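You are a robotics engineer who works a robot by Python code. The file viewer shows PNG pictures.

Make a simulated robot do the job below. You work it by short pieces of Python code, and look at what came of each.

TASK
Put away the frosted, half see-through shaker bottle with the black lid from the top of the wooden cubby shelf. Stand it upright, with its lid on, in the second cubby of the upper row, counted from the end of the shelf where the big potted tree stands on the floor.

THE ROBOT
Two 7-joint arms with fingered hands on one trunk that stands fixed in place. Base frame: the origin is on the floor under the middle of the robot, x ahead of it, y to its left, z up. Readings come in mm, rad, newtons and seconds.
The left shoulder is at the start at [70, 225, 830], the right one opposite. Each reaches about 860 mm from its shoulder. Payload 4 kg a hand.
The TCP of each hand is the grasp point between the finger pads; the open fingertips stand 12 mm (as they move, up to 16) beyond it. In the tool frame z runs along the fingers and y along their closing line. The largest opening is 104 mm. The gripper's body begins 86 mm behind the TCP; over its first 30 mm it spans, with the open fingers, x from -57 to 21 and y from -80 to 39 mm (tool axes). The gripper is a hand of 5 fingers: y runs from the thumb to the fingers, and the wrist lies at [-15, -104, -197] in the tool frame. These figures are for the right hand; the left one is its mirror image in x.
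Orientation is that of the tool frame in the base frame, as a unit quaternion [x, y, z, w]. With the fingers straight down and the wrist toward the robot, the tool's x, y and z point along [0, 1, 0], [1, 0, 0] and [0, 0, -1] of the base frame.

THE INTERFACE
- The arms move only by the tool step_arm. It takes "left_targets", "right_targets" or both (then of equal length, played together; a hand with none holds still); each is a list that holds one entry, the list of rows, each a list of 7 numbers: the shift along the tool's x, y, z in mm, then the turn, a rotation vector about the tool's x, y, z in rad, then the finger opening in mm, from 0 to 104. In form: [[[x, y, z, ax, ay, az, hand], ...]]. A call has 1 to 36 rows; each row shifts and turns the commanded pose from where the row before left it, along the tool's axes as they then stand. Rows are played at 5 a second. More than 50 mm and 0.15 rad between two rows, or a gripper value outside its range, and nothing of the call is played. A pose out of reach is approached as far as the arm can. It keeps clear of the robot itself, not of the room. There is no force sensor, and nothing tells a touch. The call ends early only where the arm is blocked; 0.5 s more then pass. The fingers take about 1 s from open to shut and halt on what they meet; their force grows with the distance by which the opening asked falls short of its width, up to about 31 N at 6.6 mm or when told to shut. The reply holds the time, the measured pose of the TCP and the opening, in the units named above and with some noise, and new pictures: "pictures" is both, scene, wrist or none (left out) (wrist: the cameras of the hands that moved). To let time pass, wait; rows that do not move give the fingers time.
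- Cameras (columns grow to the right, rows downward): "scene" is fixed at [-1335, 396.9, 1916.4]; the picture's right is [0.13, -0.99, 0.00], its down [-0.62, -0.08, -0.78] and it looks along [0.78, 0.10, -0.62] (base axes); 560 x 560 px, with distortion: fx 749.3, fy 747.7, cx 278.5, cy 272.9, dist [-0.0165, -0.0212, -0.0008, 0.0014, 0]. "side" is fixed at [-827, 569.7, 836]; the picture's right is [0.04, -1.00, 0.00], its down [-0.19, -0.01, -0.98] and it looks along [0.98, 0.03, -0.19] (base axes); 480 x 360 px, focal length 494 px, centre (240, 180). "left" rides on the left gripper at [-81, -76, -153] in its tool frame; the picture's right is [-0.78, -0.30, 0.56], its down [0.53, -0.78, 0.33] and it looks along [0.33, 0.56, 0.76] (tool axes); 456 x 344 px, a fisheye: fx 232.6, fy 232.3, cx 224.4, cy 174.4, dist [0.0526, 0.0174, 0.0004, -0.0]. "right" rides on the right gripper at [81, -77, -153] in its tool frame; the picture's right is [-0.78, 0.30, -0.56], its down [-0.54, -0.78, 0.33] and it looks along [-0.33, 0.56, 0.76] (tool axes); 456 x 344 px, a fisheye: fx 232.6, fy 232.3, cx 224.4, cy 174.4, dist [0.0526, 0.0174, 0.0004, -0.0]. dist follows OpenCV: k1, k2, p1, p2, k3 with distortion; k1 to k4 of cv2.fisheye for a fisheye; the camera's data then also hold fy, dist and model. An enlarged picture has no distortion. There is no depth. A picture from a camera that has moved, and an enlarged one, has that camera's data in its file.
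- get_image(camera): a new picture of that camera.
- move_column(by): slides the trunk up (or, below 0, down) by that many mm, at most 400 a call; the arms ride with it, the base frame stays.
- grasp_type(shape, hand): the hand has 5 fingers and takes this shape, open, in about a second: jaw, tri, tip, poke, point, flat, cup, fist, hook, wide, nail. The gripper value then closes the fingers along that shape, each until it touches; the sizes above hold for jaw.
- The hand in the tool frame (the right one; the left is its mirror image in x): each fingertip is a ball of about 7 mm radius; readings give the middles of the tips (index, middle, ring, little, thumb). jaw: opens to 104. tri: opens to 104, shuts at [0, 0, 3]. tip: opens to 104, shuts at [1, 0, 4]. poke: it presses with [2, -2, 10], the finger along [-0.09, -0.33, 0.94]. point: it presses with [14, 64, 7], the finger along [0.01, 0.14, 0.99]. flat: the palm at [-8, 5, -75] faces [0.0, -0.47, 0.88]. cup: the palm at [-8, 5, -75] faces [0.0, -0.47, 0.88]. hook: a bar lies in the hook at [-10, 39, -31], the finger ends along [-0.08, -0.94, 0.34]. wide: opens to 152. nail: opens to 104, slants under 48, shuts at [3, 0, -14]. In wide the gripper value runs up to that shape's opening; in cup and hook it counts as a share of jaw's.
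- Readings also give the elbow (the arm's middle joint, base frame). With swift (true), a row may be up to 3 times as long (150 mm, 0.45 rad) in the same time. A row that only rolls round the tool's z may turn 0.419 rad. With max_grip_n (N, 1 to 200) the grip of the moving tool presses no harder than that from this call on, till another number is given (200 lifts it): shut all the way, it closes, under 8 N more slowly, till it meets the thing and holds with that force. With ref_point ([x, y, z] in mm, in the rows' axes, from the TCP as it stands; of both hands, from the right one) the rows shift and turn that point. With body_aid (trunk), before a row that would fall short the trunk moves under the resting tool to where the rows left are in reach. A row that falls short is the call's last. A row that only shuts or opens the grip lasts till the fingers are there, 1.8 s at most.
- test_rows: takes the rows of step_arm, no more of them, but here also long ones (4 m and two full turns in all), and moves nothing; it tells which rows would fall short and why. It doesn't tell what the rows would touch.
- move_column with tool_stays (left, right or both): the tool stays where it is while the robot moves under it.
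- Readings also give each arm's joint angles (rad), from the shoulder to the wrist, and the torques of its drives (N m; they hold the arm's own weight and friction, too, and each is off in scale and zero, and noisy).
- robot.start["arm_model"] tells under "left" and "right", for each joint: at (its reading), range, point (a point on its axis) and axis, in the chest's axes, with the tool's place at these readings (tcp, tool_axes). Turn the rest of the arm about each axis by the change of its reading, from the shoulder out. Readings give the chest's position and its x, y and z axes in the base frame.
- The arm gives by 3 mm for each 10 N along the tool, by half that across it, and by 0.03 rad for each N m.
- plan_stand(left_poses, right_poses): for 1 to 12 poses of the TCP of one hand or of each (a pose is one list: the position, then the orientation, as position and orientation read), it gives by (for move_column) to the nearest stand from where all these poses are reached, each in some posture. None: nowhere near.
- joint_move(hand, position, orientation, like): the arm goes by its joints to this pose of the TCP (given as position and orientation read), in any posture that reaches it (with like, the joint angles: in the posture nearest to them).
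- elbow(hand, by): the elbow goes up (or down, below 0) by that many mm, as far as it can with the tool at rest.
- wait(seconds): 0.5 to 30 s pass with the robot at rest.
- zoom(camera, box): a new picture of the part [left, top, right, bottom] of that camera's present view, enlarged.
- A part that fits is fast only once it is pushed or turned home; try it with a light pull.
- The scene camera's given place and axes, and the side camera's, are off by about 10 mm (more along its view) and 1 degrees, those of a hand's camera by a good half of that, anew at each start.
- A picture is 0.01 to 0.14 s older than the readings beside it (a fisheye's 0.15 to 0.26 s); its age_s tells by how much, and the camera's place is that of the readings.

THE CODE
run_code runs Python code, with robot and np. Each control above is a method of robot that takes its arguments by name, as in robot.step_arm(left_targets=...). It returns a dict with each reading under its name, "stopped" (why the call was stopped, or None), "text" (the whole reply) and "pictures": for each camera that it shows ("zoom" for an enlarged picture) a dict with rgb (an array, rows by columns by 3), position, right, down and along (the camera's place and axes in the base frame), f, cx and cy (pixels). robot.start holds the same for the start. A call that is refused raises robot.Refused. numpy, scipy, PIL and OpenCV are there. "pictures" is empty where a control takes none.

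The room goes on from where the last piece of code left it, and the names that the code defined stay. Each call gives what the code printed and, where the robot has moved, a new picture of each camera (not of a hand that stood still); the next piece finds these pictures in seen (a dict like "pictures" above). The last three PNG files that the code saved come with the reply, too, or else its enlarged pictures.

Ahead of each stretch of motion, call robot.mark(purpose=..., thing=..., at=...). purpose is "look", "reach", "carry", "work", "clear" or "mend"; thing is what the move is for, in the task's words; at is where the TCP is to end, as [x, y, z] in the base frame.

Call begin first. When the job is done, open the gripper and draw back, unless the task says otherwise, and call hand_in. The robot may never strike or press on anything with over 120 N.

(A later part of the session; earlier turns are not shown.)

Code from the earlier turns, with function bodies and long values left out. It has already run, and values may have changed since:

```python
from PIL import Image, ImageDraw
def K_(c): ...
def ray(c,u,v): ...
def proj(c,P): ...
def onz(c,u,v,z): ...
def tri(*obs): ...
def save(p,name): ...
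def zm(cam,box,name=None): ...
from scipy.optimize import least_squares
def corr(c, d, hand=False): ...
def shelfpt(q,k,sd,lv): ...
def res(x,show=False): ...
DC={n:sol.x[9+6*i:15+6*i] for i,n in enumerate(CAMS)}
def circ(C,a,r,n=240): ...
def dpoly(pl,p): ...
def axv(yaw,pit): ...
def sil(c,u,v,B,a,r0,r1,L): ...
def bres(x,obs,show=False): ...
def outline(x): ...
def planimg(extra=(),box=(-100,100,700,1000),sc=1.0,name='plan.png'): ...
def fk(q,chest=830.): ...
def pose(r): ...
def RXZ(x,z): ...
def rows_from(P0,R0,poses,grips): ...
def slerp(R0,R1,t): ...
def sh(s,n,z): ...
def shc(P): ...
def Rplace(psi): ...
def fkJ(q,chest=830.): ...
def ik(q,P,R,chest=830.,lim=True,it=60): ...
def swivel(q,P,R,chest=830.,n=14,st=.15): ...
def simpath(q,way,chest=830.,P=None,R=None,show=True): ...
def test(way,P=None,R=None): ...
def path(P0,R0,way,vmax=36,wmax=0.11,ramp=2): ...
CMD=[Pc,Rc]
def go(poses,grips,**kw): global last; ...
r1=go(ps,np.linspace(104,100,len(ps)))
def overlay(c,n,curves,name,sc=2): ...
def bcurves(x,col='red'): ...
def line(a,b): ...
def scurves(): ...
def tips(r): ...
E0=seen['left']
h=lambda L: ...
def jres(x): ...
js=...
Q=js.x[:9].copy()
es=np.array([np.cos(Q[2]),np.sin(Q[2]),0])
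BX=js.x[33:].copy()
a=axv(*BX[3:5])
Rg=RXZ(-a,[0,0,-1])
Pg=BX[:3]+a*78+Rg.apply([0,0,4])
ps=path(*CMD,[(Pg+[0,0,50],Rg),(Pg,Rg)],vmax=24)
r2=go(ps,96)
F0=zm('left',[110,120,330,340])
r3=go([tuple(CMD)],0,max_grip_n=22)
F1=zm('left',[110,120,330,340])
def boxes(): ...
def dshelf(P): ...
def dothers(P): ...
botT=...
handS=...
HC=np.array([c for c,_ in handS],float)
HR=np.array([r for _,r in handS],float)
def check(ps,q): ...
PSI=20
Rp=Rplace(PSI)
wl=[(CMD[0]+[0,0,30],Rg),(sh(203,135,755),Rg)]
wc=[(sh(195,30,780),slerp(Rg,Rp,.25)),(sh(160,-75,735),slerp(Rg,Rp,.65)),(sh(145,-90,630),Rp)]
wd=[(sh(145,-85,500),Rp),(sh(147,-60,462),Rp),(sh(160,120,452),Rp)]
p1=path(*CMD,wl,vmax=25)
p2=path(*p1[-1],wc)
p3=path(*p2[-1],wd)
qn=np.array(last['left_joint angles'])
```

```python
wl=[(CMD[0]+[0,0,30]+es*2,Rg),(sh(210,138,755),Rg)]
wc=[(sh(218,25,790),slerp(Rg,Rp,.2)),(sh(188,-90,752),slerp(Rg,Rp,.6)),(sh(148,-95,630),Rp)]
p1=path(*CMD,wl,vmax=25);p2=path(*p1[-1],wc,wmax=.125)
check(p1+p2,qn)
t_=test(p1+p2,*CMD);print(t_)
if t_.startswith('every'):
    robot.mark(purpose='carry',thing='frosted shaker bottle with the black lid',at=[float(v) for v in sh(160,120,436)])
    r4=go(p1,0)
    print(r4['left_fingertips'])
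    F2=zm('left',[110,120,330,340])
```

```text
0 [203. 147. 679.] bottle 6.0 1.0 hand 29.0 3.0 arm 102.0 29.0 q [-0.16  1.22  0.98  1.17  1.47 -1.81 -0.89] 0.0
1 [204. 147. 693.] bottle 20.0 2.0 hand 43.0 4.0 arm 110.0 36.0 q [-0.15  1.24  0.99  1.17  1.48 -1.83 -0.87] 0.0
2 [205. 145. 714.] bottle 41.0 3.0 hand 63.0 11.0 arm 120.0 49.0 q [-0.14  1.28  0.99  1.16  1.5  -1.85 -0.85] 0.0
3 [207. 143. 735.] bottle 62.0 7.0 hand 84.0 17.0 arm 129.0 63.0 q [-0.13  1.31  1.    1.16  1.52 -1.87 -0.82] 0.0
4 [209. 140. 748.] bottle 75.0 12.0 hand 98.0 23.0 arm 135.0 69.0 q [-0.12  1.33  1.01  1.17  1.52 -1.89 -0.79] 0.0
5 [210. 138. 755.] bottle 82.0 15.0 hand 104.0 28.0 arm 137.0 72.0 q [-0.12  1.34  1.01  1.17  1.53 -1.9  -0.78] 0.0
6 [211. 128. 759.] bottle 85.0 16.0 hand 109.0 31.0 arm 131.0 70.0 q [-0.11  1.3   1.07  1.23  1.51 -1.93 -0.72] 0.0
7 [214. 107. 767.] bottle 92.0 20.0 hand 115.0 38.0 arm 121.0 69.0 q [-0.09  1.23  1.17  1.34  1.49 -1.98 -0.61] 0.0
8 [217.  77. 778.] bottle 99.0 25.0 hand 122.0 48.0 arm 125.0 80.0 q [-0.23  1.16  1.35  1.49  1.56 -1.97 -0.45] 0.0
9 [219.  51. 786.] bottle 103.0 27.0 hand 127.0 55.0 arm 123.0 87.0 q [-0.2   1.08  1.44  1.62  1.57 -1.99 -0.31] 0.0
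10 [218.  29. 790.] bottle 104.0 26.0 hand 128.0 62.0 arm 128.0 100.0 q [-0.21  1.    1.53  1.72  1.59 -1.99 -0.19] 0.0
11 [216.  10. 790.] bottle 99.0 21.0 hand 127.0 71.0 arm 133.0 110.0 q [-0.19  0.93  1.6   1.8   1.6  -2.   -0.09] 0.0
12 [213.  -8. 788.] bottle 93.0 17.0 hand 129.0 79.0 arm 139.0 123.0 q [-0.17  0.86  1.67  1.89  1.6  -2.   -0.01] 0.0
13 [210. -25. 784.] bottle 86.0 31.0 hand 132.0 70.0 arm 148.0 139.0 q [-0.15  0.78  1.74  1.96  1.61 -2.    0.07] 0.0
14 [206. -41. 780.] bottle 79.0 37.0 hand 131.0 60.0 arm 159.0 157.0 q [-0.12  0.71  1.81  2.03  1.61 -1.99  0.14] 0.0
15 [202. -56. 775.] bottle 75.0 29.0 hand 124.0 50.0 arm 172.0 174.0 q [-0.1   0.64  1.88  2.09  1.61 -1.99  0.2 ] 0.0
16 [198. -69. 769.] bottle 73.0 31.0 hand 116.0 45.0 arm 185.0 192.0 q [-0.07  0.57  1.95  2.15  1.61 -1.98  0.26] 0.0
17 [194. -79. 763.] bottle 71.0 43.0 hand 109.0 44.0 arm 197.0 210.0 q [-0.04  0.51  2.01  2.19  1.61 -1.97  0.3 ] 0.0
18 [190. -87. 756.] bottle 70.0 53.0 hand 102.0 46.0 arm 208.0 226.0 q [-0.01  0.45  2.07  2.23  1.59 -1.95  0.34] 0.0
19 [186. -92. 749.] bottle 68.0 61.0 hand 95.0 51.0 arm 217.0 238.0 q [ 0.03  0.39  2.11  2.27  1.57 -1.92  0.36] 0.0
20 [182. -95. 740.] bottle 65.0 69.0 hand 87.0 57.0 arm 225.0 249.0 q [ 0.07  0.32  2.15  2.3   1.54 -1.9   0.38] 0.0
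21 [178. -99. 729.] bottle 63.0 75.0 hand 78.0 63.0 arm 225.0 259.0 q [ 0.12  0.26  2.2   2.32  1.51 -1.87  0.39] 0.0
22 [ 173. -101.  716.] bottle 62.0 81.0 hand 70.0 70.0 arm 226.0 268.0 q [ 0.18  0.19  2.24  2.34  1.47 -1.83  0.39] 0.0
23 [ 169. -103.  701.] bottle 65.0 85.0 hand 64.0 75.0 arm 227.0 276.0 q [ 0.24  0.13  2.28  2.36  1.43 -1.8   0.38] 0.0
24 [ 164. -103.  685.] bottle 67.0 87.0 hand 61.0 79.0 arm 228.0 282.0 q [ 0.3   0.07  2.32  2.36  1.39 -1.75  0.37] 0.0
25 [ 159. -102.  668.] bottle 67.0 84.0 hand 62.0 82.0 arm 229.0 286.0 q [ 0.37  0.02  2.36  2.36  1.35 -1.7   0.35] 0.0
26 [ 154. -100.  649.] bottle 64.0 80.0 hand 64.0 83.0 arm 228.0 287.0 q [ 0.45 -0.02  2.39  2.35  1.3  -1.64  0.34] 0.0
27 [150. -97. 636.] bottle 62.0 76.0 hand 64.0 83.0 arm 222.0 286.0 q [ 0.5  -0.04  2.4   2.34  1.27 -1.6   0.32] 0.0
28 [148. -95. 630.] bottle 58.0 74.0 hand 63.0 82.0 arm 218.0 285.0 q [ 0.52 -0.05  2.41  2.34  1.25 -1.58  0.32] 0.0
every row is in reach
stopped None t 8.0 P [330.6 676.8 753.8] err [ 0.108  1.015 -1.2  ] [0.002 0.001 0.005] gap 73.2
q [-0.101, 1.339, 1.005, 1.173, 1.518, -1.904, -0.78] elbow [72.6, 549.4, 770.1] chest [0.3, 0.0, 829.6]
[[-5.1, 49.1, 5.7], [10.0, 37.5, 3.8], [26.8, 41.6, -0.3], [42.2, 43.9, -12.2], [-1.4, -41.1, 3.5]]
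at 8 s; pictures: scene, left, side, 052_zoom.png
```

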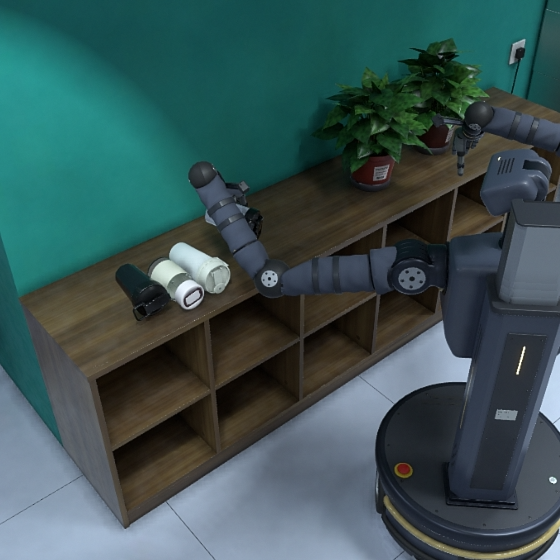

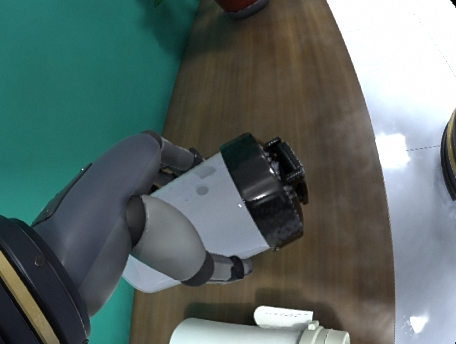

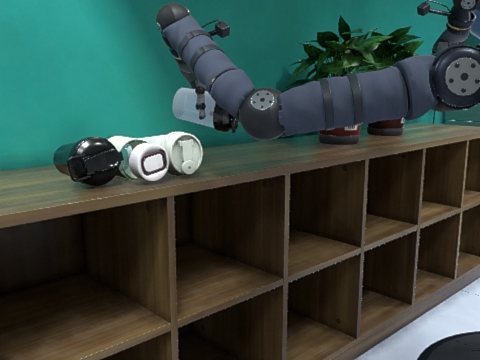

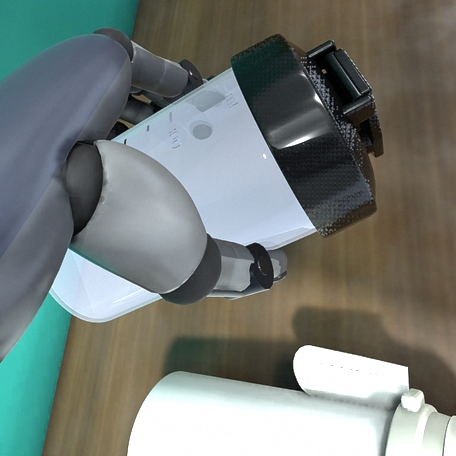

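```python
G1=zm('side',[155,55,265,145]);G2=zm('scene',[185,160,285,260]);rr=robot.zoom(camera='left',box=[110,120,330,340]);G3=rr['pictures']['zoom']
print(rr['text'])
for g,n in((G1,'g1'),(G2,'g2'),(G3,'g3')): Image.fromarray(g['rgb']).resize((g['rgb'].shape[1]*2,g['rgb'].shape[0]*2),Image.BICUBIC).save(n+'.png')
```

```text
1.65 times; it has an f, cx and cy of its own
at 8 s; pictures: g1.png, g2.png, g3.png
```

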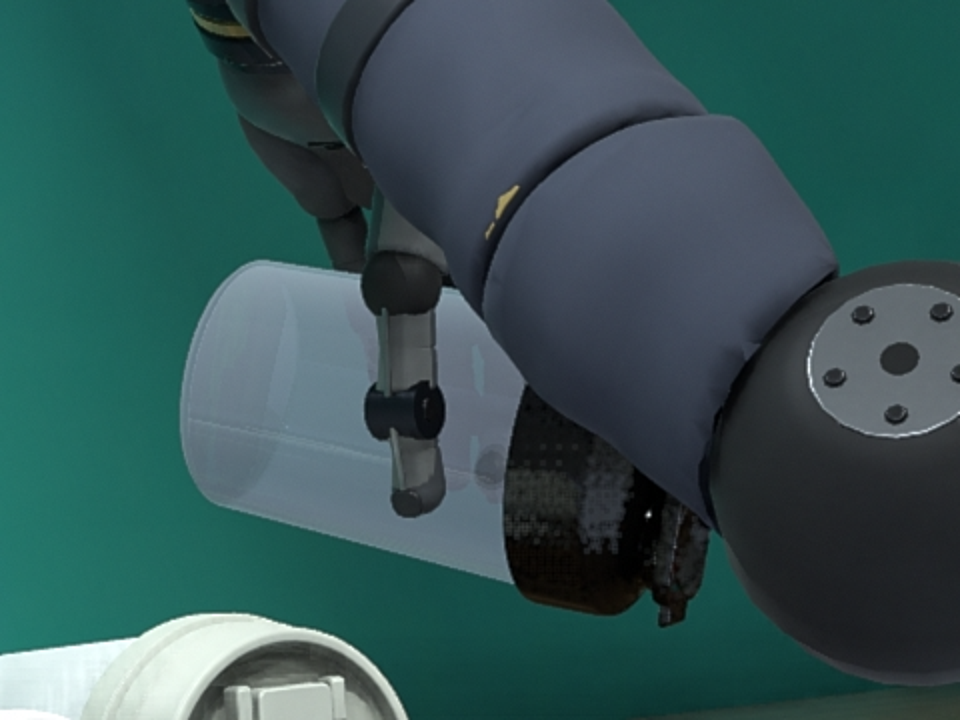

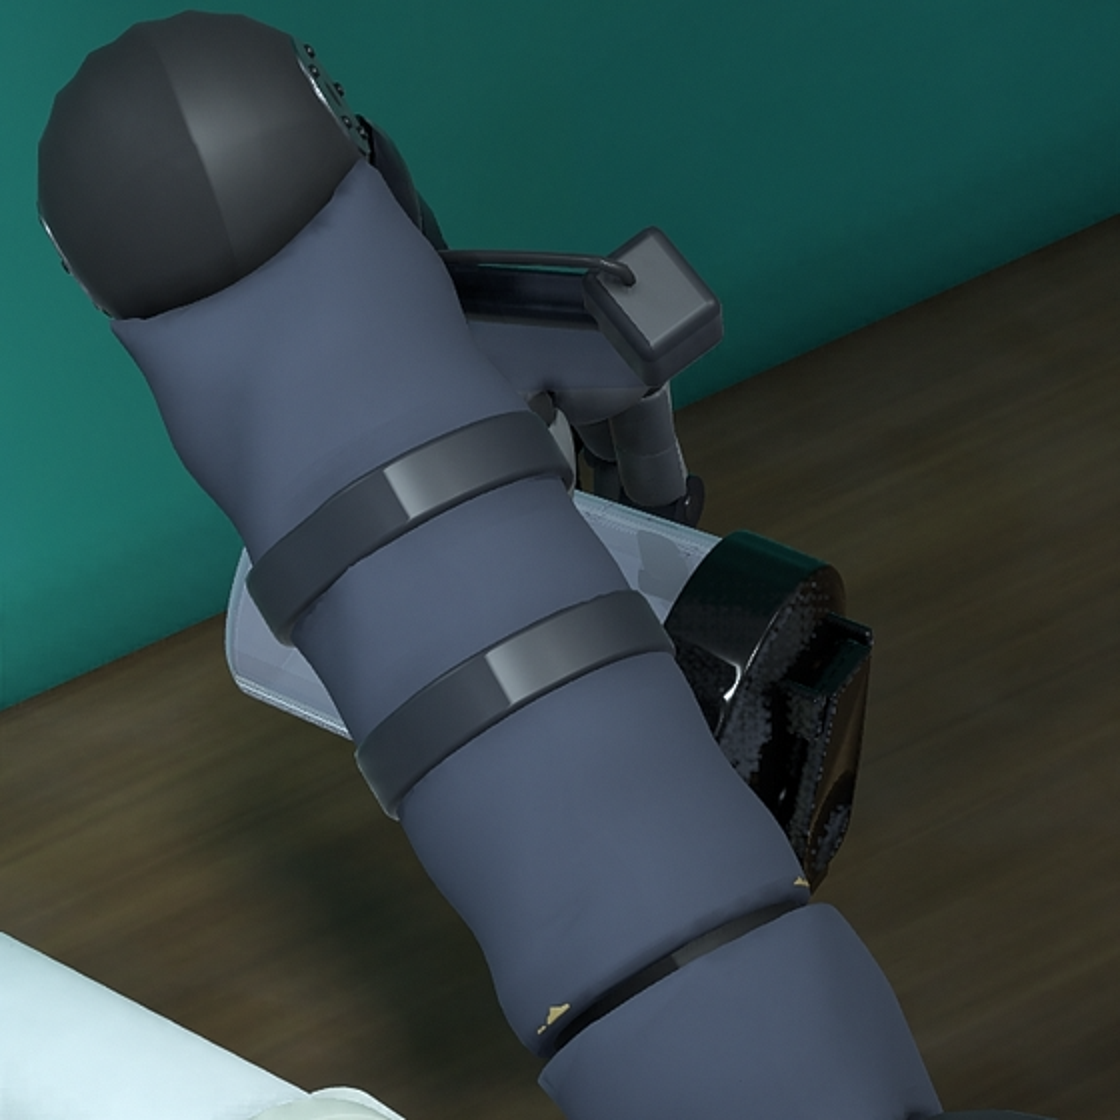

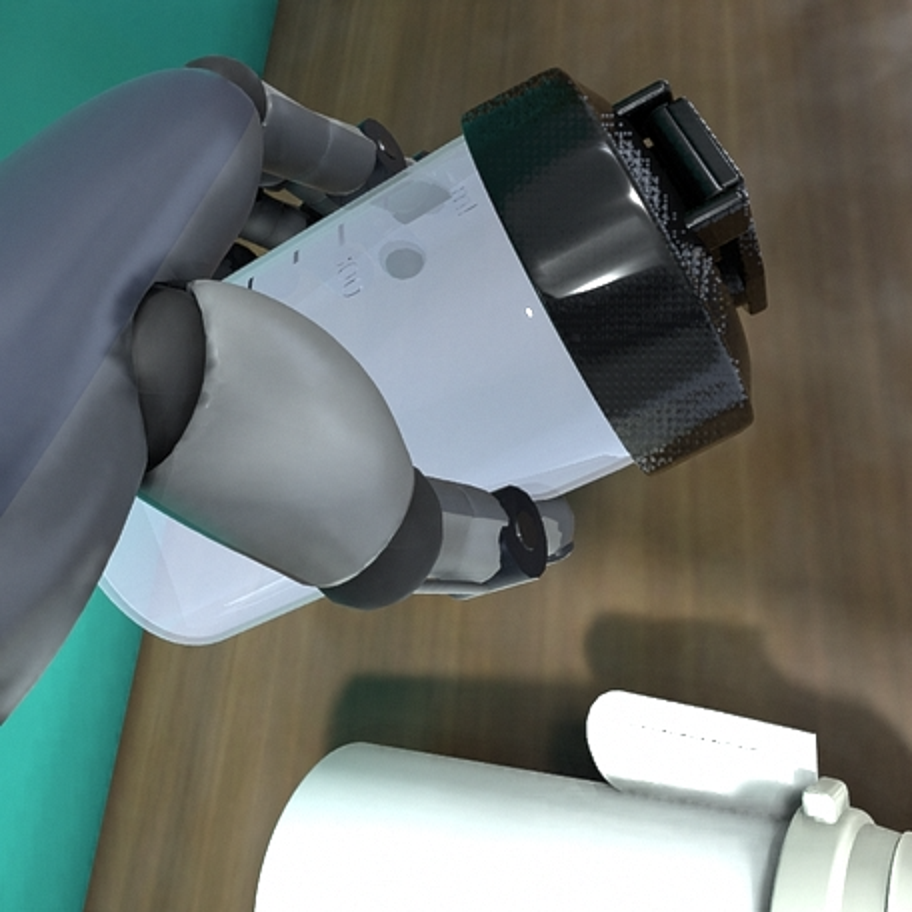

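```python
ho=[(G1,'side','bot',h([(255,261),(210,305),(182,390),(186,460),(215,503)])),(G1,'side','body',h([(280,263),(350,271),(240,511),(380,547),(505,581)])),
(G1,'side','lid0',h([(526,388),(508,450),(503,520),(515,585)])),(G1,'side','lids',h([(545,604),(595,613)])),
(G2,'scene','bot',h([(244,552),(228,605),(226,655),(238,686)])),(G2,'scene','body',h([(585,493),(715,537),(260,698),(345,737)])),(G2,'scene','lid0',h([(735,533),(695,570),(667,620)])),(G2,'scene','lids',h([(770,540),(820,561)])),
(G3,'left','bot',h([(100,585),(140,627),(195,645)])),(G3,'left','body',h([(235,274),(350,204),(458,138),(235,635),(315,601),(550,498),(628,467)])),
(G3,'left','lid0',h([(462,125),(500,220),(560,330),(625,450)])),(G3,'left','lids',h([(485,98),(535,73),(670,469),(730,440)]))]
def fitpose(obs,x0,show=True):
    s=least_squares(lambda y:bres(np.r_[y,BX[5:]],obs),x0,loss='soft_l1',x_scale=[1,1,1,.01,.01])
    if show: bres(np.r_[s.x,BX[5:]],obs,True)
    return s.x
y=fitpose(ho,np.r_[BX[:3]+[0,-10,105],-1.9,-.15])
P,R=pose(r4);Bt=R.inv().apply(y[:3]-P);at=R.inv().apply(axv(*y[3:5]));print(y,'tool',Bt,at)
tt=np.array(r4['left_fingertips'])-Bt;hh=tt@at;print('h',hh,'r',np.linalg.norm(tt-np.outer(hh,at),axis=1))
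```

```text
side bot [0.635 0.301 2.126 1.199 0.638]
side body [-0.436  0.735  1.203  0.424  0.61 ]
side lid0 [1.511 0.208 0.491 0.125]
side lids [ 0.563 -0.435]
scene bot [1.922 2.535 0.758 1.848]
scene body [ 1.499  1.133 -1.932 -1.361]
scene lid0 [0.011 0.378 1.45 ]
scene lids [1.519 0.64 ]
left bot [0.454 0.005 0.427]
left body [-0.744 -0.903 -0.925  0.57   0.637 -0.389  0.502]
left lid0 [0.436 0.32  1.395 0.991]
left lids [1.387 0.204 0.655 0.549]
[352.595 746.712 777.891  -1.877  -0.17 ] tool [ 71.233  -2.725 -29.502] [-0.97   0.035  0.242]
h [84.335 68.833 51.692 33.955 77.096] r [51.375 41.696 46.04  46.51  43.514]
at 8 s; pictures: none, as the robot has not moved
```

```python
def setbot(Bt,at):
    global botT
    botT=np.vstack([circ(Bt+at*h_,at,r_,24) for h_,r_ in[(0,37),(50,39),(104,45),(128,45),(150,38)]])
setbot(Bt,at)
def Rup(psi,u):
    u=np.array(u,float);u/=np.linalg.norm(u)
    return Rplace(psi)*RXZ(-u,[0,0,1]).inv()
th=np.radians(6);Rp=Rup(PSI,[-np.cos(th),at[1],np.sin(th)])
print(Rp.apply(at),Rp.apply([0,0,1]))
wc=[(sh(218,25,790),slerp(Rg,Rp,.2)),(sh(188,-90,752),slerp(Rg,Rp,.6)),(sh(148,-98,630),Rp)]
p2=path(*CMD,wc,wmax=.125)
check(p2,np.array(last['left_joint angles']))
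print(test(p2,*CMD))
```

```text
[0.131 0.049 0.99 ] [0.935 0.34  0.104]
0 [211. 128. 759.] bottle 84.0 31.0 hand 109.0 31.0 arm 130.0 69.0 q [-0.09  1.3   1.06  1.23  1.5  -1.94 -0.73] 0.0
1 [214. 107. 767.] bottle 93.0 35.0 hand 114.0 38.0 arm 120.0 68.0 q [-0.07  1.23  1.16  1.34  1.48 -1.99 -0.62] 0.0
2 [217.  77. 778.] bottle 107.0 39.0 hand 122.0 47.0 arm 124.0 78.0 q [-0.21  1.15  1.35  1.48  1.56 -1.97 -0.46] 0.0
3 [219.  51. 786.] bottle 117.0 41.0 hand 126.0 54.0 arm 121.0 85.0 q [-0.18  1.07  1.44  1.61  1.57 -2.   -0.32] 0.0
4 [218.  29. 790.] bottle 123.0 39.0 hand 127.0 61.0 arm 126.0 97.0 q [-0.19  1.    1.53  1.71  1.6  -2.   -0.21] 0.0
5 [216.  10. 790.] bottle 121.0 32.0 hand 126.0 70.0 arm 130.0 107.0 q [-0.16  0.92  1.6   1.79  1.61 -2.   -0.11] 0.0
6 [213.  -8. 788.] bottle 114.0 24.0 hand 127.0 81.0 arm 135.0 120.0 q [-0.14  0.85  1.67  1.87  1.62 -2.   -0.03] 0.0
7 [210. -25. 784.] bottle 105.0 23.0 hand 130.0 73.0 arm 144.0 136.0 q [-0.12  0.77  1.74  1.95  1.62 -2.    0.05] 0.0
8 [206. -41. 780.] bottle 97.0 27.0 hand 133.0 63.0 arm 156.0 153.0 q [-0.09  0.7   1.82  2.01  1.63 -1.99  0.11] 0.0
9 [203. -56. 775.] bottle 91.0 31.0 hand 126.0 53.0 arm 168.0 170.0 q [-0.07  0.63  1.89  2.07  1.64 -1.98  0.17] 0.0
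10 [199. -69. 769.] bottle 87.0 38.0 hand 118.0 47.0 arm 181.0 189.0 q [-0.04  0.56  1.95  2.12  1.64 -1.97  0.22] 0.0
11 [195. -79. 763.] bottle 86.0 50.0 hand 111.0 45.0 arm 193.0 207.0 q [-0.01  0.49  2.02  2.17  1.64 -1.96  0.26] 0.0
12 [191. -87. 756.] bottle 83.0 62.0 hand 104.0 46.0 arm 204.0 223.0 q [ 0.03  0.43  2.07  2.2   1.63 -1.94  0.29] 0.0
13 [186. -92. 749.] bottle 81.0 72.0 hand 96.0 49.0 arm 213.0 235.0 q [ 0.07  0.37  2.12  2.23  1.61 -1.91  0.31] 0.0
14 [182. -96. 740.] bottle 79.0 80.0 hand 88.0 55.0 arm 218.0 245.0 q [ 0.11  0.31  2.17  2.26  1.59 -1.88  0.33] 0.0
15 [177. -99. 729.] bottle 77.0 88.0 hand 79.0 61.0 arm 218.0 255.0 q [ 0.16  0.24  2.22  2.28  1.56 -1.85  0.34] 0.0
16 [ 173. -102.  716.] bottle 77.0 93.0 hand 70.0 68.0 arm 219.0 265.0 q [ 0.22  0.18  2.26  2.3   1.53 -1.82  0.34] 0.0
17 [ 168. -104.  701.] bottle 80.0 92.0 hand 63.0 73.0 arm 220.0 273.0 q [ 0.28  0.12  2.31  2.31  1.51 -1.78  0.33] 0.0
18 [ 163. -105.  685.] bottle 82.0 91.0 hand 59.0 77.0 arm 222.0 280.0 q [ 0.34  0.07  2.35  2.31  1.47 -1.74  0.31] 0.0
19 [ 158. -105.  668.] bottle 79.0 87.0 hand 60.0 80.0 arm 224.0 285.0 q [ 0.41  0.02  2.39  2.3   1.44 -1.69  0.3 ] 0.0
20 [ 153. -102.  649.] bottle 75.0 83.0 hand 61.0 84.0 arm 220.0 287.0 q [ 0.48 -0.01  2.43  2.29  1.4  -1.63  0.28] 0.0
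21 [ 150. -100.  636.] bottle 67.0 80.0 hand 64.0 87.0 arm 213.0 287.0 q [ 0.53 -0.03  2.45  2.28  1.37 -1.59  0.26] 0.0
22 [148. -98. 630.] bottle 63.0 78.0 hand 66.0 87.0 arm 209.0 286.0 q [ 0.55 -0.04  2.46  2.27  1.36 -1.57  0.26] 0.0
every row is in reach
at 8 s; pictures: scene, side
```

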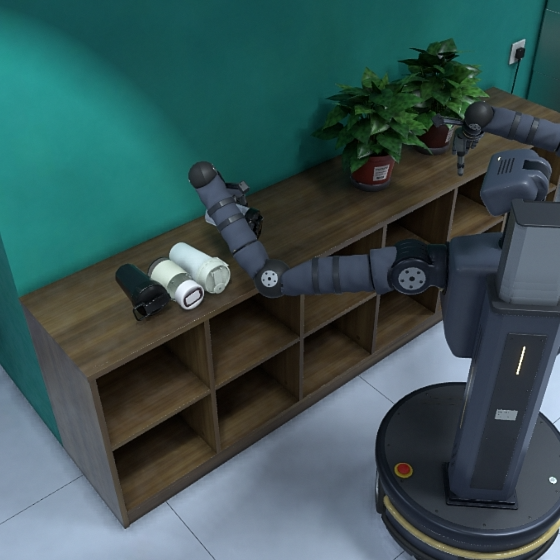

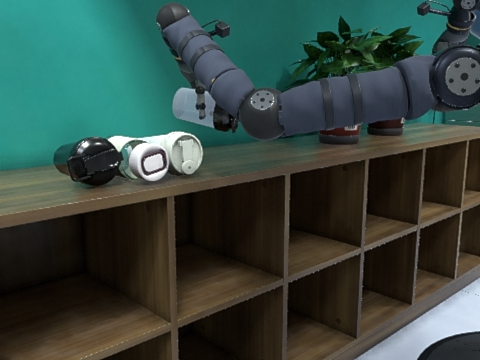

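```python
P,R=pose(r4);cl=G3
camT=R.inv().apply(cl['position']-P);L0=seen['left'] if 'left' in seen else E0
Pe,Re=pose(r1);axT={k:Re.inv().apply(E0[k]) for k in('right','down','along')}
def camat(p,r):
    c=dict(E0);c['position']=p+r.apply(camT)
    for k in axT:c[k]=r.apply(axT[k])
    return c
cand=[sh(-700,200,700),sh(-700,200,200),sh(-1100,300,700),sh(-1100,300,200),sh(-700,1000,900),sh(-1000,-300,200)]
for i in list(range(6,23,2)): print(i,proj(camat(*p2[i]),cand).round().tolist())
print(proj(camat(sh(147,-80,460),Rp),cand).round().tolist())
```

```text
6 [[-152.0, 465.0], [30.0, 492.0], [-191.0, 472.0], [-39.0, 504.0], [-107.0, 231.0], [32.0, 694.0]]
8 [[-186.0, 349.0], [-32.0, 437.0], [-225.0, 349.0], [-99.0, 430.0], [-80.0, 163.0], [-100.0, 632.0]]
10 [[-180.0, 238.0], [-70.0, 368.0], [-216.0, 232.0], [-130.0, 344.0], [-40.0, 110.0], [-200.0, 527.0]]
12 [[-145.0, 146.0], [-85.0, 296.0], [-177.0, 135.0], [-133.0, 259.0], [9.0, 71.0], [-255.0, 399.0]]
14 [[-92.0, 75.0], [-79.0, 227.0], [-119.0, 60.0], [-113.0, 182.0], [61.0, 46.0], [-263.0, 270.0]]
16 [[-28.0, 23.0], [-56.0, 165.0], [-50.0, 7.0], [-75.0, 118.0], [114.0, 34.0], [-232.0, 153.0]]
18 [[41.0, -10.0], [-18.0, 114.0], [23.0, -27.0], [-25.0, 69.0], [168.0, 32.0], [-173.0, 59.0]]
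20 [[111.0, -27.0], [28.0, 76.0], [96.0, -44.0], [31.0, 35.0], [220.0, 41.0], [-100.0, -10.0]]
22 [[146.0, -30.0], [53.0, 62.0], [131.0, -46.0], [60.0, 23.0], [245.0, 48.0], [-60.0, -35.0]]
[[183.0, -63.0], [76.0, 29.0], [158.0, -71.0], [79.0, -3.0], [267.0, 32.0], [-41.0, -80.0]]
at 8 s; pictures: none, as the robot has not moved
```

```python
robot.mark(purpose='carry',thing='frosted shaker bottle with the black lid',at=[float(v) for v in sh(160,120,436)])
r5=go(p2,0)
print(r5['left_fingertips'])
H0=zm('left',[0,0,260,180])
```

```text
stopped None t 13.1 P [119.7 552.3 630. ] err [ 0.343 -1.164  0.   ] [-0.006  0.001 -0.005] gap 72.4
q [0.564, -0.03, 2.464, 2.274, 1.349, -1.592, 0.258] elbow [233.9, 228.2, 545.5] chest [-0.2, 0.1, 830.1]
[[-5.8, 47.5, 5.7], [10.0, 37.5, 3.8], [26.8, 41.6, -0.3], [42.8, 44.3, -13.1], [-1.1, -42.4, 3.0]]
at 13 s; pictures: scene, left, side, 060_zoom.png
```

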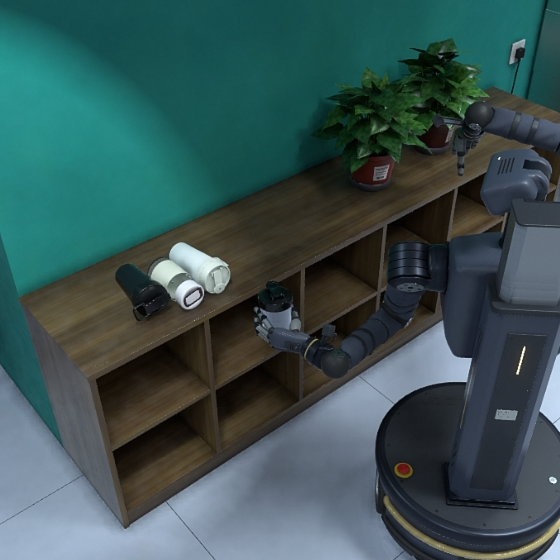

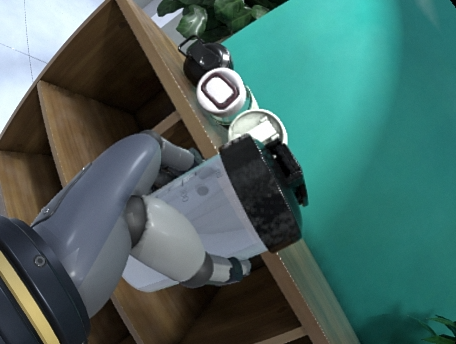

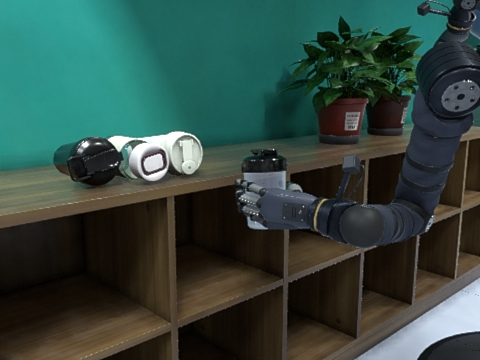

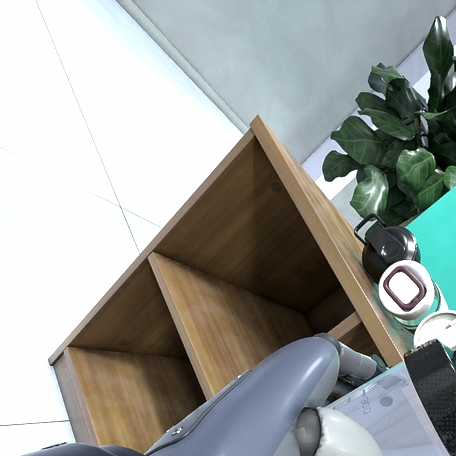

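```python
H1=zm('side',[225,135,395,255]);H2=zm('scene',[240,270,360,390]);H3=zm('left',[110,120,330,340]);H4=seen['left']
def inhand(r,Bt,at):
    P,R=pose(r);B=P+R.apply(Bt);a_=R.apply(at);return np.r_[B,np.arctan2(a_[1],a_[0]),np.arcsin(a_[2]),BX[5:]]
P,R=pose(r5)
cv=bcurves(inhand(r5,Bt,at))+[(t,'lime') for t in tips(r5)]+scurves()+[(P+R.apply([15,-104,-197]),'cyan')]
overlay(H1,'side',cv,'o0.png');overlay(H2,'scene',cv,'o1.png');overlay(H3,'left',cv,'o2.png')
```

```text
at 13 s; pictures: o0.png, o1.png, o2.png
```

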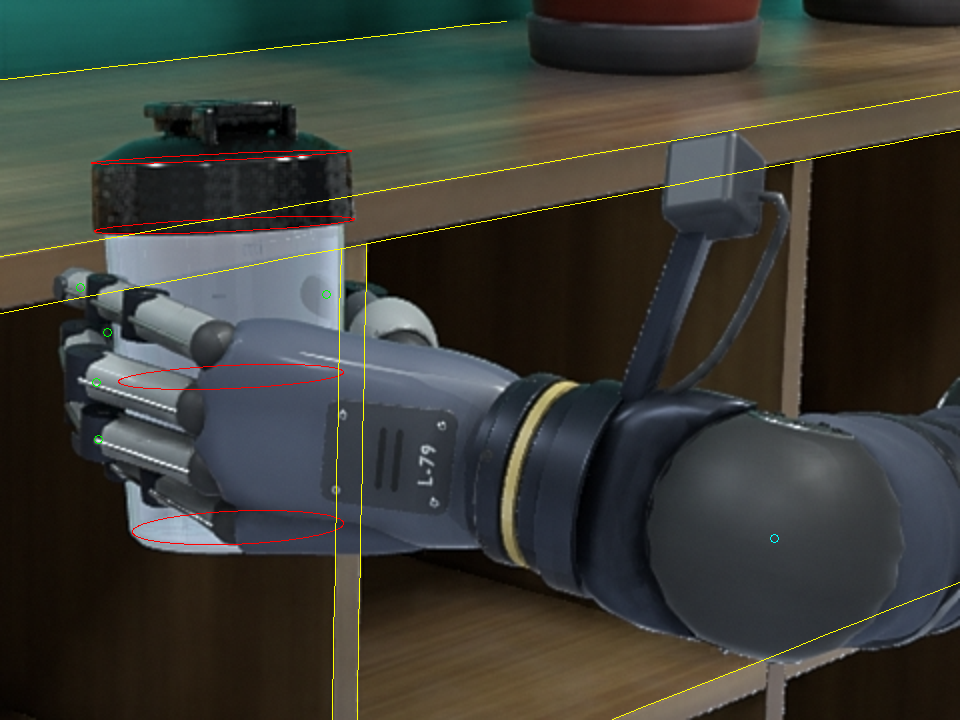

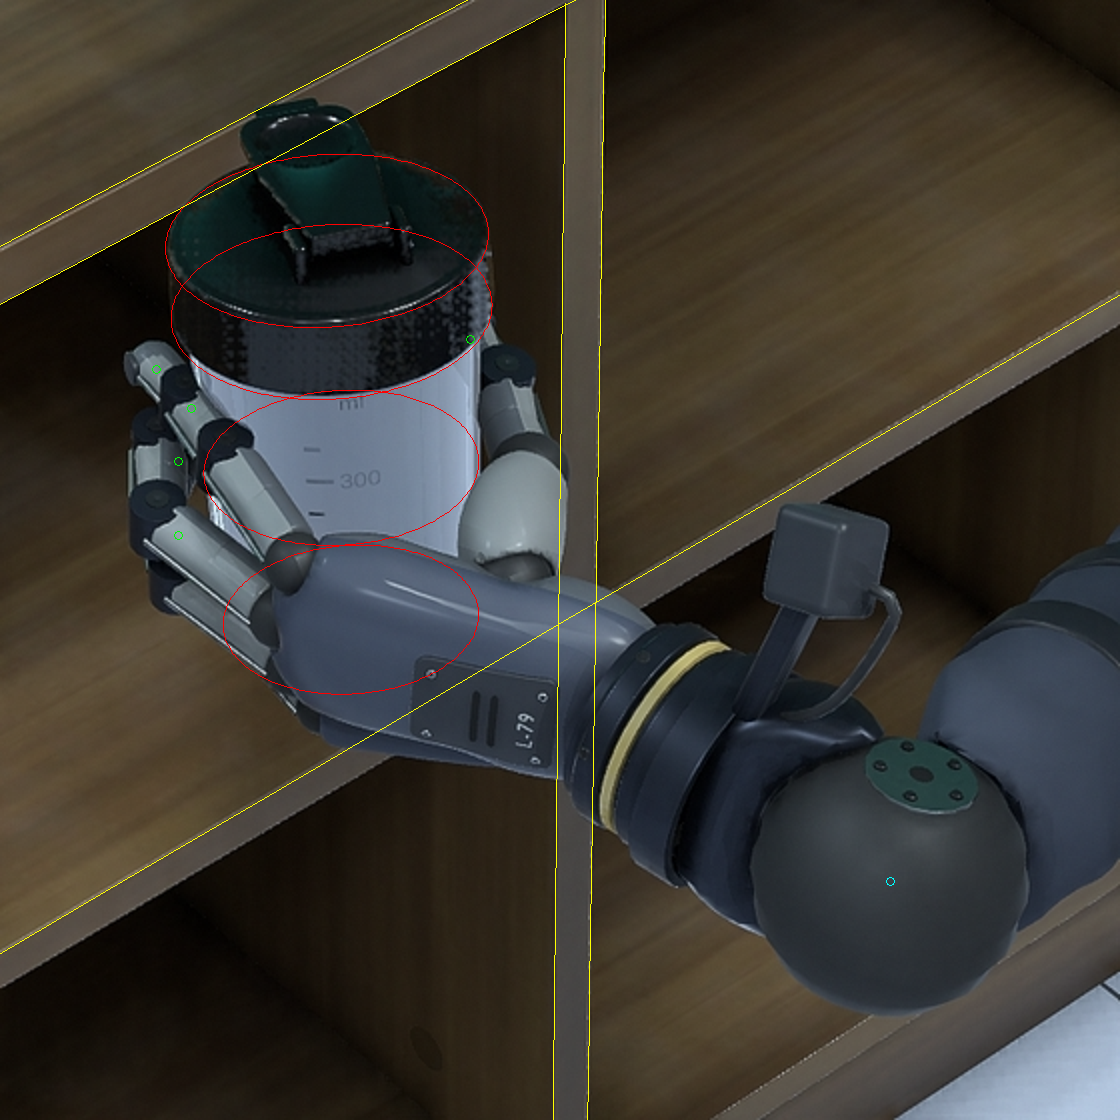

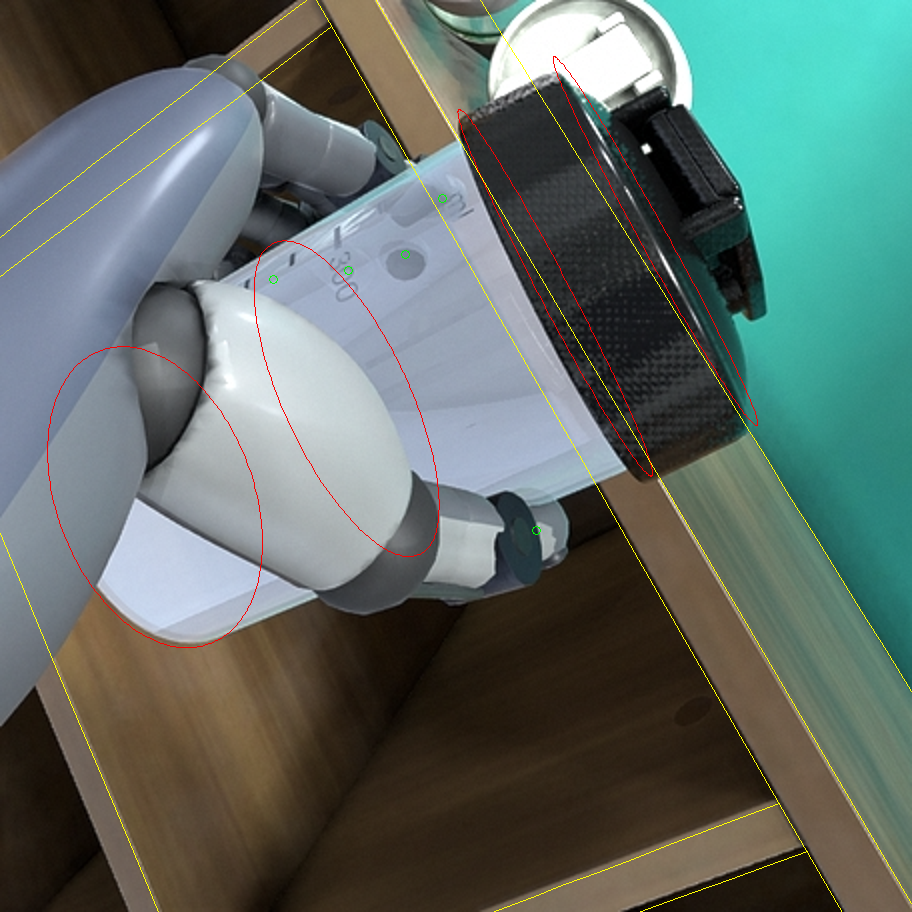

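```python
ho2=[(H1,'side','body',h([(106,240),(112,290),(126,490),(129,520),(343,235),(343,280)])),(H1,'side','bot',h([(140,547),(180,552),(235,554)])),(H1,'side','lids',h([(92,180),(95,220),(351,170),(353,205)])),(H1,'side','lid0',h([(130,235),(220,233),(320,226)])),
(H2,'scene','lid0',h([(190,355),(250,388),(320,395),(420,380),(475,345)])),(H2,'scene','body',h([(192,370),(210,520),(481,350),(480,440)])),(H2,'scene','lids',h([(169,280),(171,310),(492,260),(495,295)])),
(H3,'left','bot',h([(96,586),(140,627),(190,643)])),(H3,'left','body',h([(235,274),(350,204),(455,142),(235,632),(310,598),(545,503),(622,471)])),
(H3,'left','lid0',h([(460,130),(500,230),(555,340),(620,460)])),(H3,'left','lids',h([(485,100),(535,77),(670,473),(725,445)]))]
xi=inhand(r5,Bt,at);a5=axv(*xi[3:5])
def mk(y):
    a_=a5+np.array([y[3],y[4],0]);a_/=np.linalg.norm(a_);x=np.r_[y[:3],np.arctan2(a_[1],a_[0]),np.arcsin(a_[2]),BX[5:]];x[7]=y[5];x[5]=y[6];return x
s5=least_squares(lambda y:bres(mk(y),ho2),np.r_[xi[:3],0,0,104,36.2],loss='soft_l1',x_scale=[1,1,1,.01,.01,1,1])
x5=mk(s5.x);bres(x5,ho2,True);print(x5)
P,R=pose(r5);Bt2=R.inv().apply(x5[:3]-P);at2=R.inv().apply(axv(*x5[3:5]));print(Bt2,at2)
# underside silhouette in the tool frame
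for c,n,pts in((H1,'side',[(240,553),(330,555),(410,551),(465,547),(520,567),(575,592),(680,635)]),(H2,'scene',[(300,728),(360,755),(450,767),(555,778),(610,830),(675,885)])):
    cc=corr(c,DC[n])
    for u,v in h(pts):
        o=R.inv().apply(cc['position']-P);d=R.inv().apply(ray(cc,u,v))
        print(n,u*2,[ (o+d*(xx-o[0])/d[0]).round().tolist() for xx in(46,52,58)])
```

```text
side body [-0.154 -1.071  0.245 -0.005 -0.003  0.641]
side bot [1.663 0.98  1.371]
side lids [ 0.37  -0.516 -0.868 -0.29 ]
side lid0 [0.741 0.157 1.048]
scene lid0 [0.112 0.092 1.461 0.344 0.11 ]
scene body [-0.413 -0.466  1.506  2.509]
scene lids [0.293 0.147 0.31  1.311]
left bot [1.739 1.854 0.064]
left body [ 1.02   0.417 -0.946  1.616  0.176 -0.243 -0.721]
left lid0 [0.285 0.211 0.185 2.753]
left lids [ 1.339 -0.624  0.064 -0.871]
[101.322 545.921 552.843   0.278   1.441  35.097  40.698 106.4    44.298  23.214]
[ 74.764  -2.027 -27.164] [-0.973  0.02   0.229]
side 240.0 [[46.0, 29.0, -110.0], [52.0, 23.0, -97.0], [58.0, 18.0, -83.0]]
side 330.0 [[46.0, 1.0, -117.0], [52.0, -5.0, -103.0], [58.0, -11.0, -89.0]]
side 410.0 [[46.0, -26.0, -118.0], [52.0, -32.0, -104.0], [58.0, -39.0, -90.0]]
side 465.0 [[46.0, -45.0, -118.0], [52.0, -52.0, -104.0], [58.0, -59.0, -90.0]]
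side 520.0 [[46.0, -55.0, -136.0], [52.0, -62.0, -122.0], [58.0, -70.0, -109.0]]
side 575.0 [[46.0, -63.0, -157.0], [52.0, -71.0, -144.0], [58.0, -78.0, -131.0]]
side 680.0 [[46.0, -79.0, -193.0], [52.0, -87.0, -180.0], [58.0, -95.0, -168.0]]
scene 300.0 [[46.0, 28.0, -87.0], [52.0, 26.0, -82.0], [58.0, 25.0, -77.0]]
scene 360.0 [[46.0, 14.0, -100.0], [52.0, 12.0, -95.0], [58.0, 11.0, -90.0]]
scene 450.0 [[46.0, -9.0, -109.0], [52.0, -11.0, -104.0], [58.0, -12.0, -99.0]]
scene 555.0 [[46.0, -36.0, -119.0], [52.0, -38.0, -114.0], [58.0, -40.0, -109.0]]
scene 610.0 [[46.0, -46.0, -140.0], [52.0, -48.0, -135.0], [58.0, -49.0, -130.0]]
scene 675.0 [[46.0, -58.0, -162.0], [52.0, -59.0, -157.0], [58.0, -61.0, -153.0]]
at 13 s; pictures: none, as the robot has not moved
```

```python
Bt,at=Bt2,at2;BX[5:]=x5[5:];setbot(Bt,at)
handS=[((x,y,z),10) for x in(-12,43) for y,z in[(48,3),(60,-25),(62,-60)]]+[((48,18,-83),10),((42,-11,-104),10),((40,-36,-110),10),((0,-48,3),12),((0,-55,-30),14),((0,-50,-70),22),((-81,-80,-165),28),((15,-104,-197),37),((15,-62,-141),33),((15,-80,-165),36)]
HC=np.array([c for c,_ in handS],float);HR=np.array([r for _,r in handS],float)
th=np.radians(9);Rp=Rup(PSI,[-np.cos(th),at[1],np.sin(th)])
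p3=path(*CMD,[(sh(150,-95,530),Rp),(sh(154,-55,472),Rp)])
p4=path(*p3[-1],[(sh(164,40,456),Rp),(sh(173,135,449),Rp)])
check(p3+p4,np.array(last['left_joint angles']))
t_=test(p3+p4,*CMD);print(t_)
if t_.startswith('every'):
    robot.mark(purpose='carry',thing='frosted shaker bottle with the black lid',at=[float(v) for v in sh(173,135,437)])
    r6=go(p3,0)
```

```text
0 [148. -98. 619.] bottle 60.0 78.0 hand 67.0 87.0 arm 205.0 287.0 q [ 0.57 -0.03  2.48  2.24  1.37 -1.58  0.22] 0.0
1 [148. -98. 596.] bottle 58.0 78.0 hand 67.0 89.0 arm 207.0 292.0 q [ 0.57 -0.05  2.5   2.16  1.39 -1.58  0.15] 0.0
2 [149. -97. 561.] bottle 57.0 81.0 hand 75.0 101.0 arm 212.0 300.0 q [ 0.56 -0.06  2.52  2.04  1.43 -1.57  0.04] 0.0
3 [150. -95. 527.] bottle 63.0 88.0 hand 94.0 120.0 arm 216.0 310.0 q [ 0.55 -0.06  2.54  1.92  1.45 -1.57 -0.06] 0.0
4 [152. -79. 497.] bottle 65.0 93.0 hand 97.0 133.0 arm 213.0 309.0 q [ 0.55 -0.04  2.53  1.81  1.44 -1.55 -0.16] 0.0
5 [153. -63. 480.] bottle 59.0 96.0 hand 79.0 140.0 arm 208.0 304.0 q [ 0.55 -0.03  2.51  1.74  1.42 -1.52 -0.23] 0.0
6 [154. -55. 472.] bottle 48.0 99.0 hand 69.0 144.0 arm 205.0 301.0 q [ 0.55 -0.02  2.5   1.7   1.41 -1.51 -0.26] 0.0
7 [155. -45. 470.] bottle 39.0 97.0 hand 64.0 143.0 arm 199.0 295.0 q [ 0.56 -0.01  2.49  1.68  1.4  -1.5  -0.27] 0.0
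8 [157. -24. 466.] bottle 28.0 96.0 hand 56.0 143.0 arm 185.0 282.0 q [ 0.58  0.01  2.46  1.65  1.37 -1.47 -0.31] 0.0
9 [161.   8. 460.] bottle 23.0 98.0 hand 45.0 147.0 arm 164.0 263.0 q [ 0.61  0.04  2.43  1.59  1.34 -1.42 -0.36] 0.0
10 [164.  39. 456.] bottle 19.0 100.0 hand 35.0 151.0 arm 134.0 245.0 q [ 0.64  0.07  2.39  1.52  1.3  -1.37 -0.41] 0.0
11 [167.  71. 453.] bottle 16.0 103.0 hand 27.0 154.0 arm 103.0 227.0 q [ 0.66  0.11  2.36  1.45  1.28 -1.32 -0.47] 0.0
12 [170. 103. 450.] bottle 13.0 106.0 hand 24.0 144.0 arm 72.0 212.0 q [ 0.68  0.15  2.33  1.37  1.25 -1.27 -0.52] 0.0
13 [172. 124. 449.] bottle 12.0 107.0 hand 23.0 132.0 arm 52.0 202.0 q [ 0.69  0.18  2.31  1.31  1.24 -1.24 -0.56] 0.0
14 [173. 135. 449.] bottle 12.0 107.0 hand 23.0 127.0 arm 42.0 198.0 q [ 0.7   0.19  2.3   1.28  1.24 -1.22 -0.58] 0.0
every row is in reach
stopped None t 15.0 P [154.6 581.1 471.2] err [ 0.506  1.59  -0.8  ] [-0.     0.004  0.   ] gap 72.3
q [0.562, -0.003, 2.517, 1.698, 1.398, -1.532, -0.262] elbow [232.4, 234.6, 543.2] chest [0.6, 1.1, 828.4]
at 15 s; pictures: scene, left, side
```

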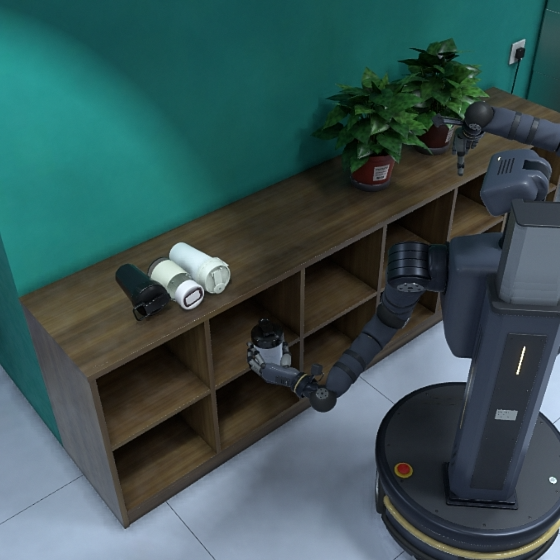

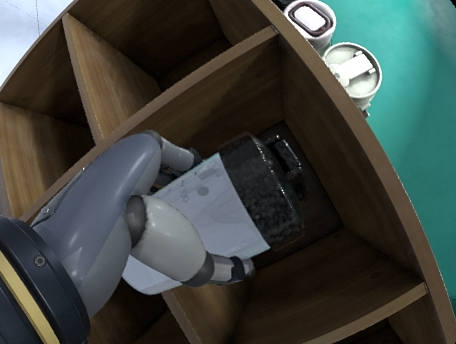

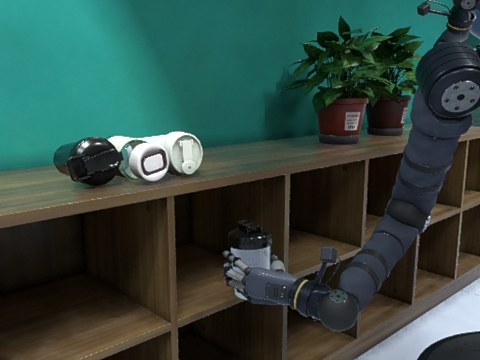

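```python
I0=seen['left'];I1=zm('left',[40,0,200,160]);I2=zm('left',[130,234,260,344]);I3=zm('side',[160,200,370,350])
cv=bcurves(inhand(r6,Bt,at))+scurves()+[(line(sh(s,0,Q[7]),sh(s,365,Q[7])),'cyan') for s in(-8,8,Q[3]-8)]
overlay(I1,'left',cv,'o0.png');overlay(I2,'left',cv,'o1.png');overlay(I3,'side',cv+[(t,'lime') for t in tips(r6)],'o2.png')
```

```text
at 15 s; pictures: o0.png, o1.png, o2.png
```

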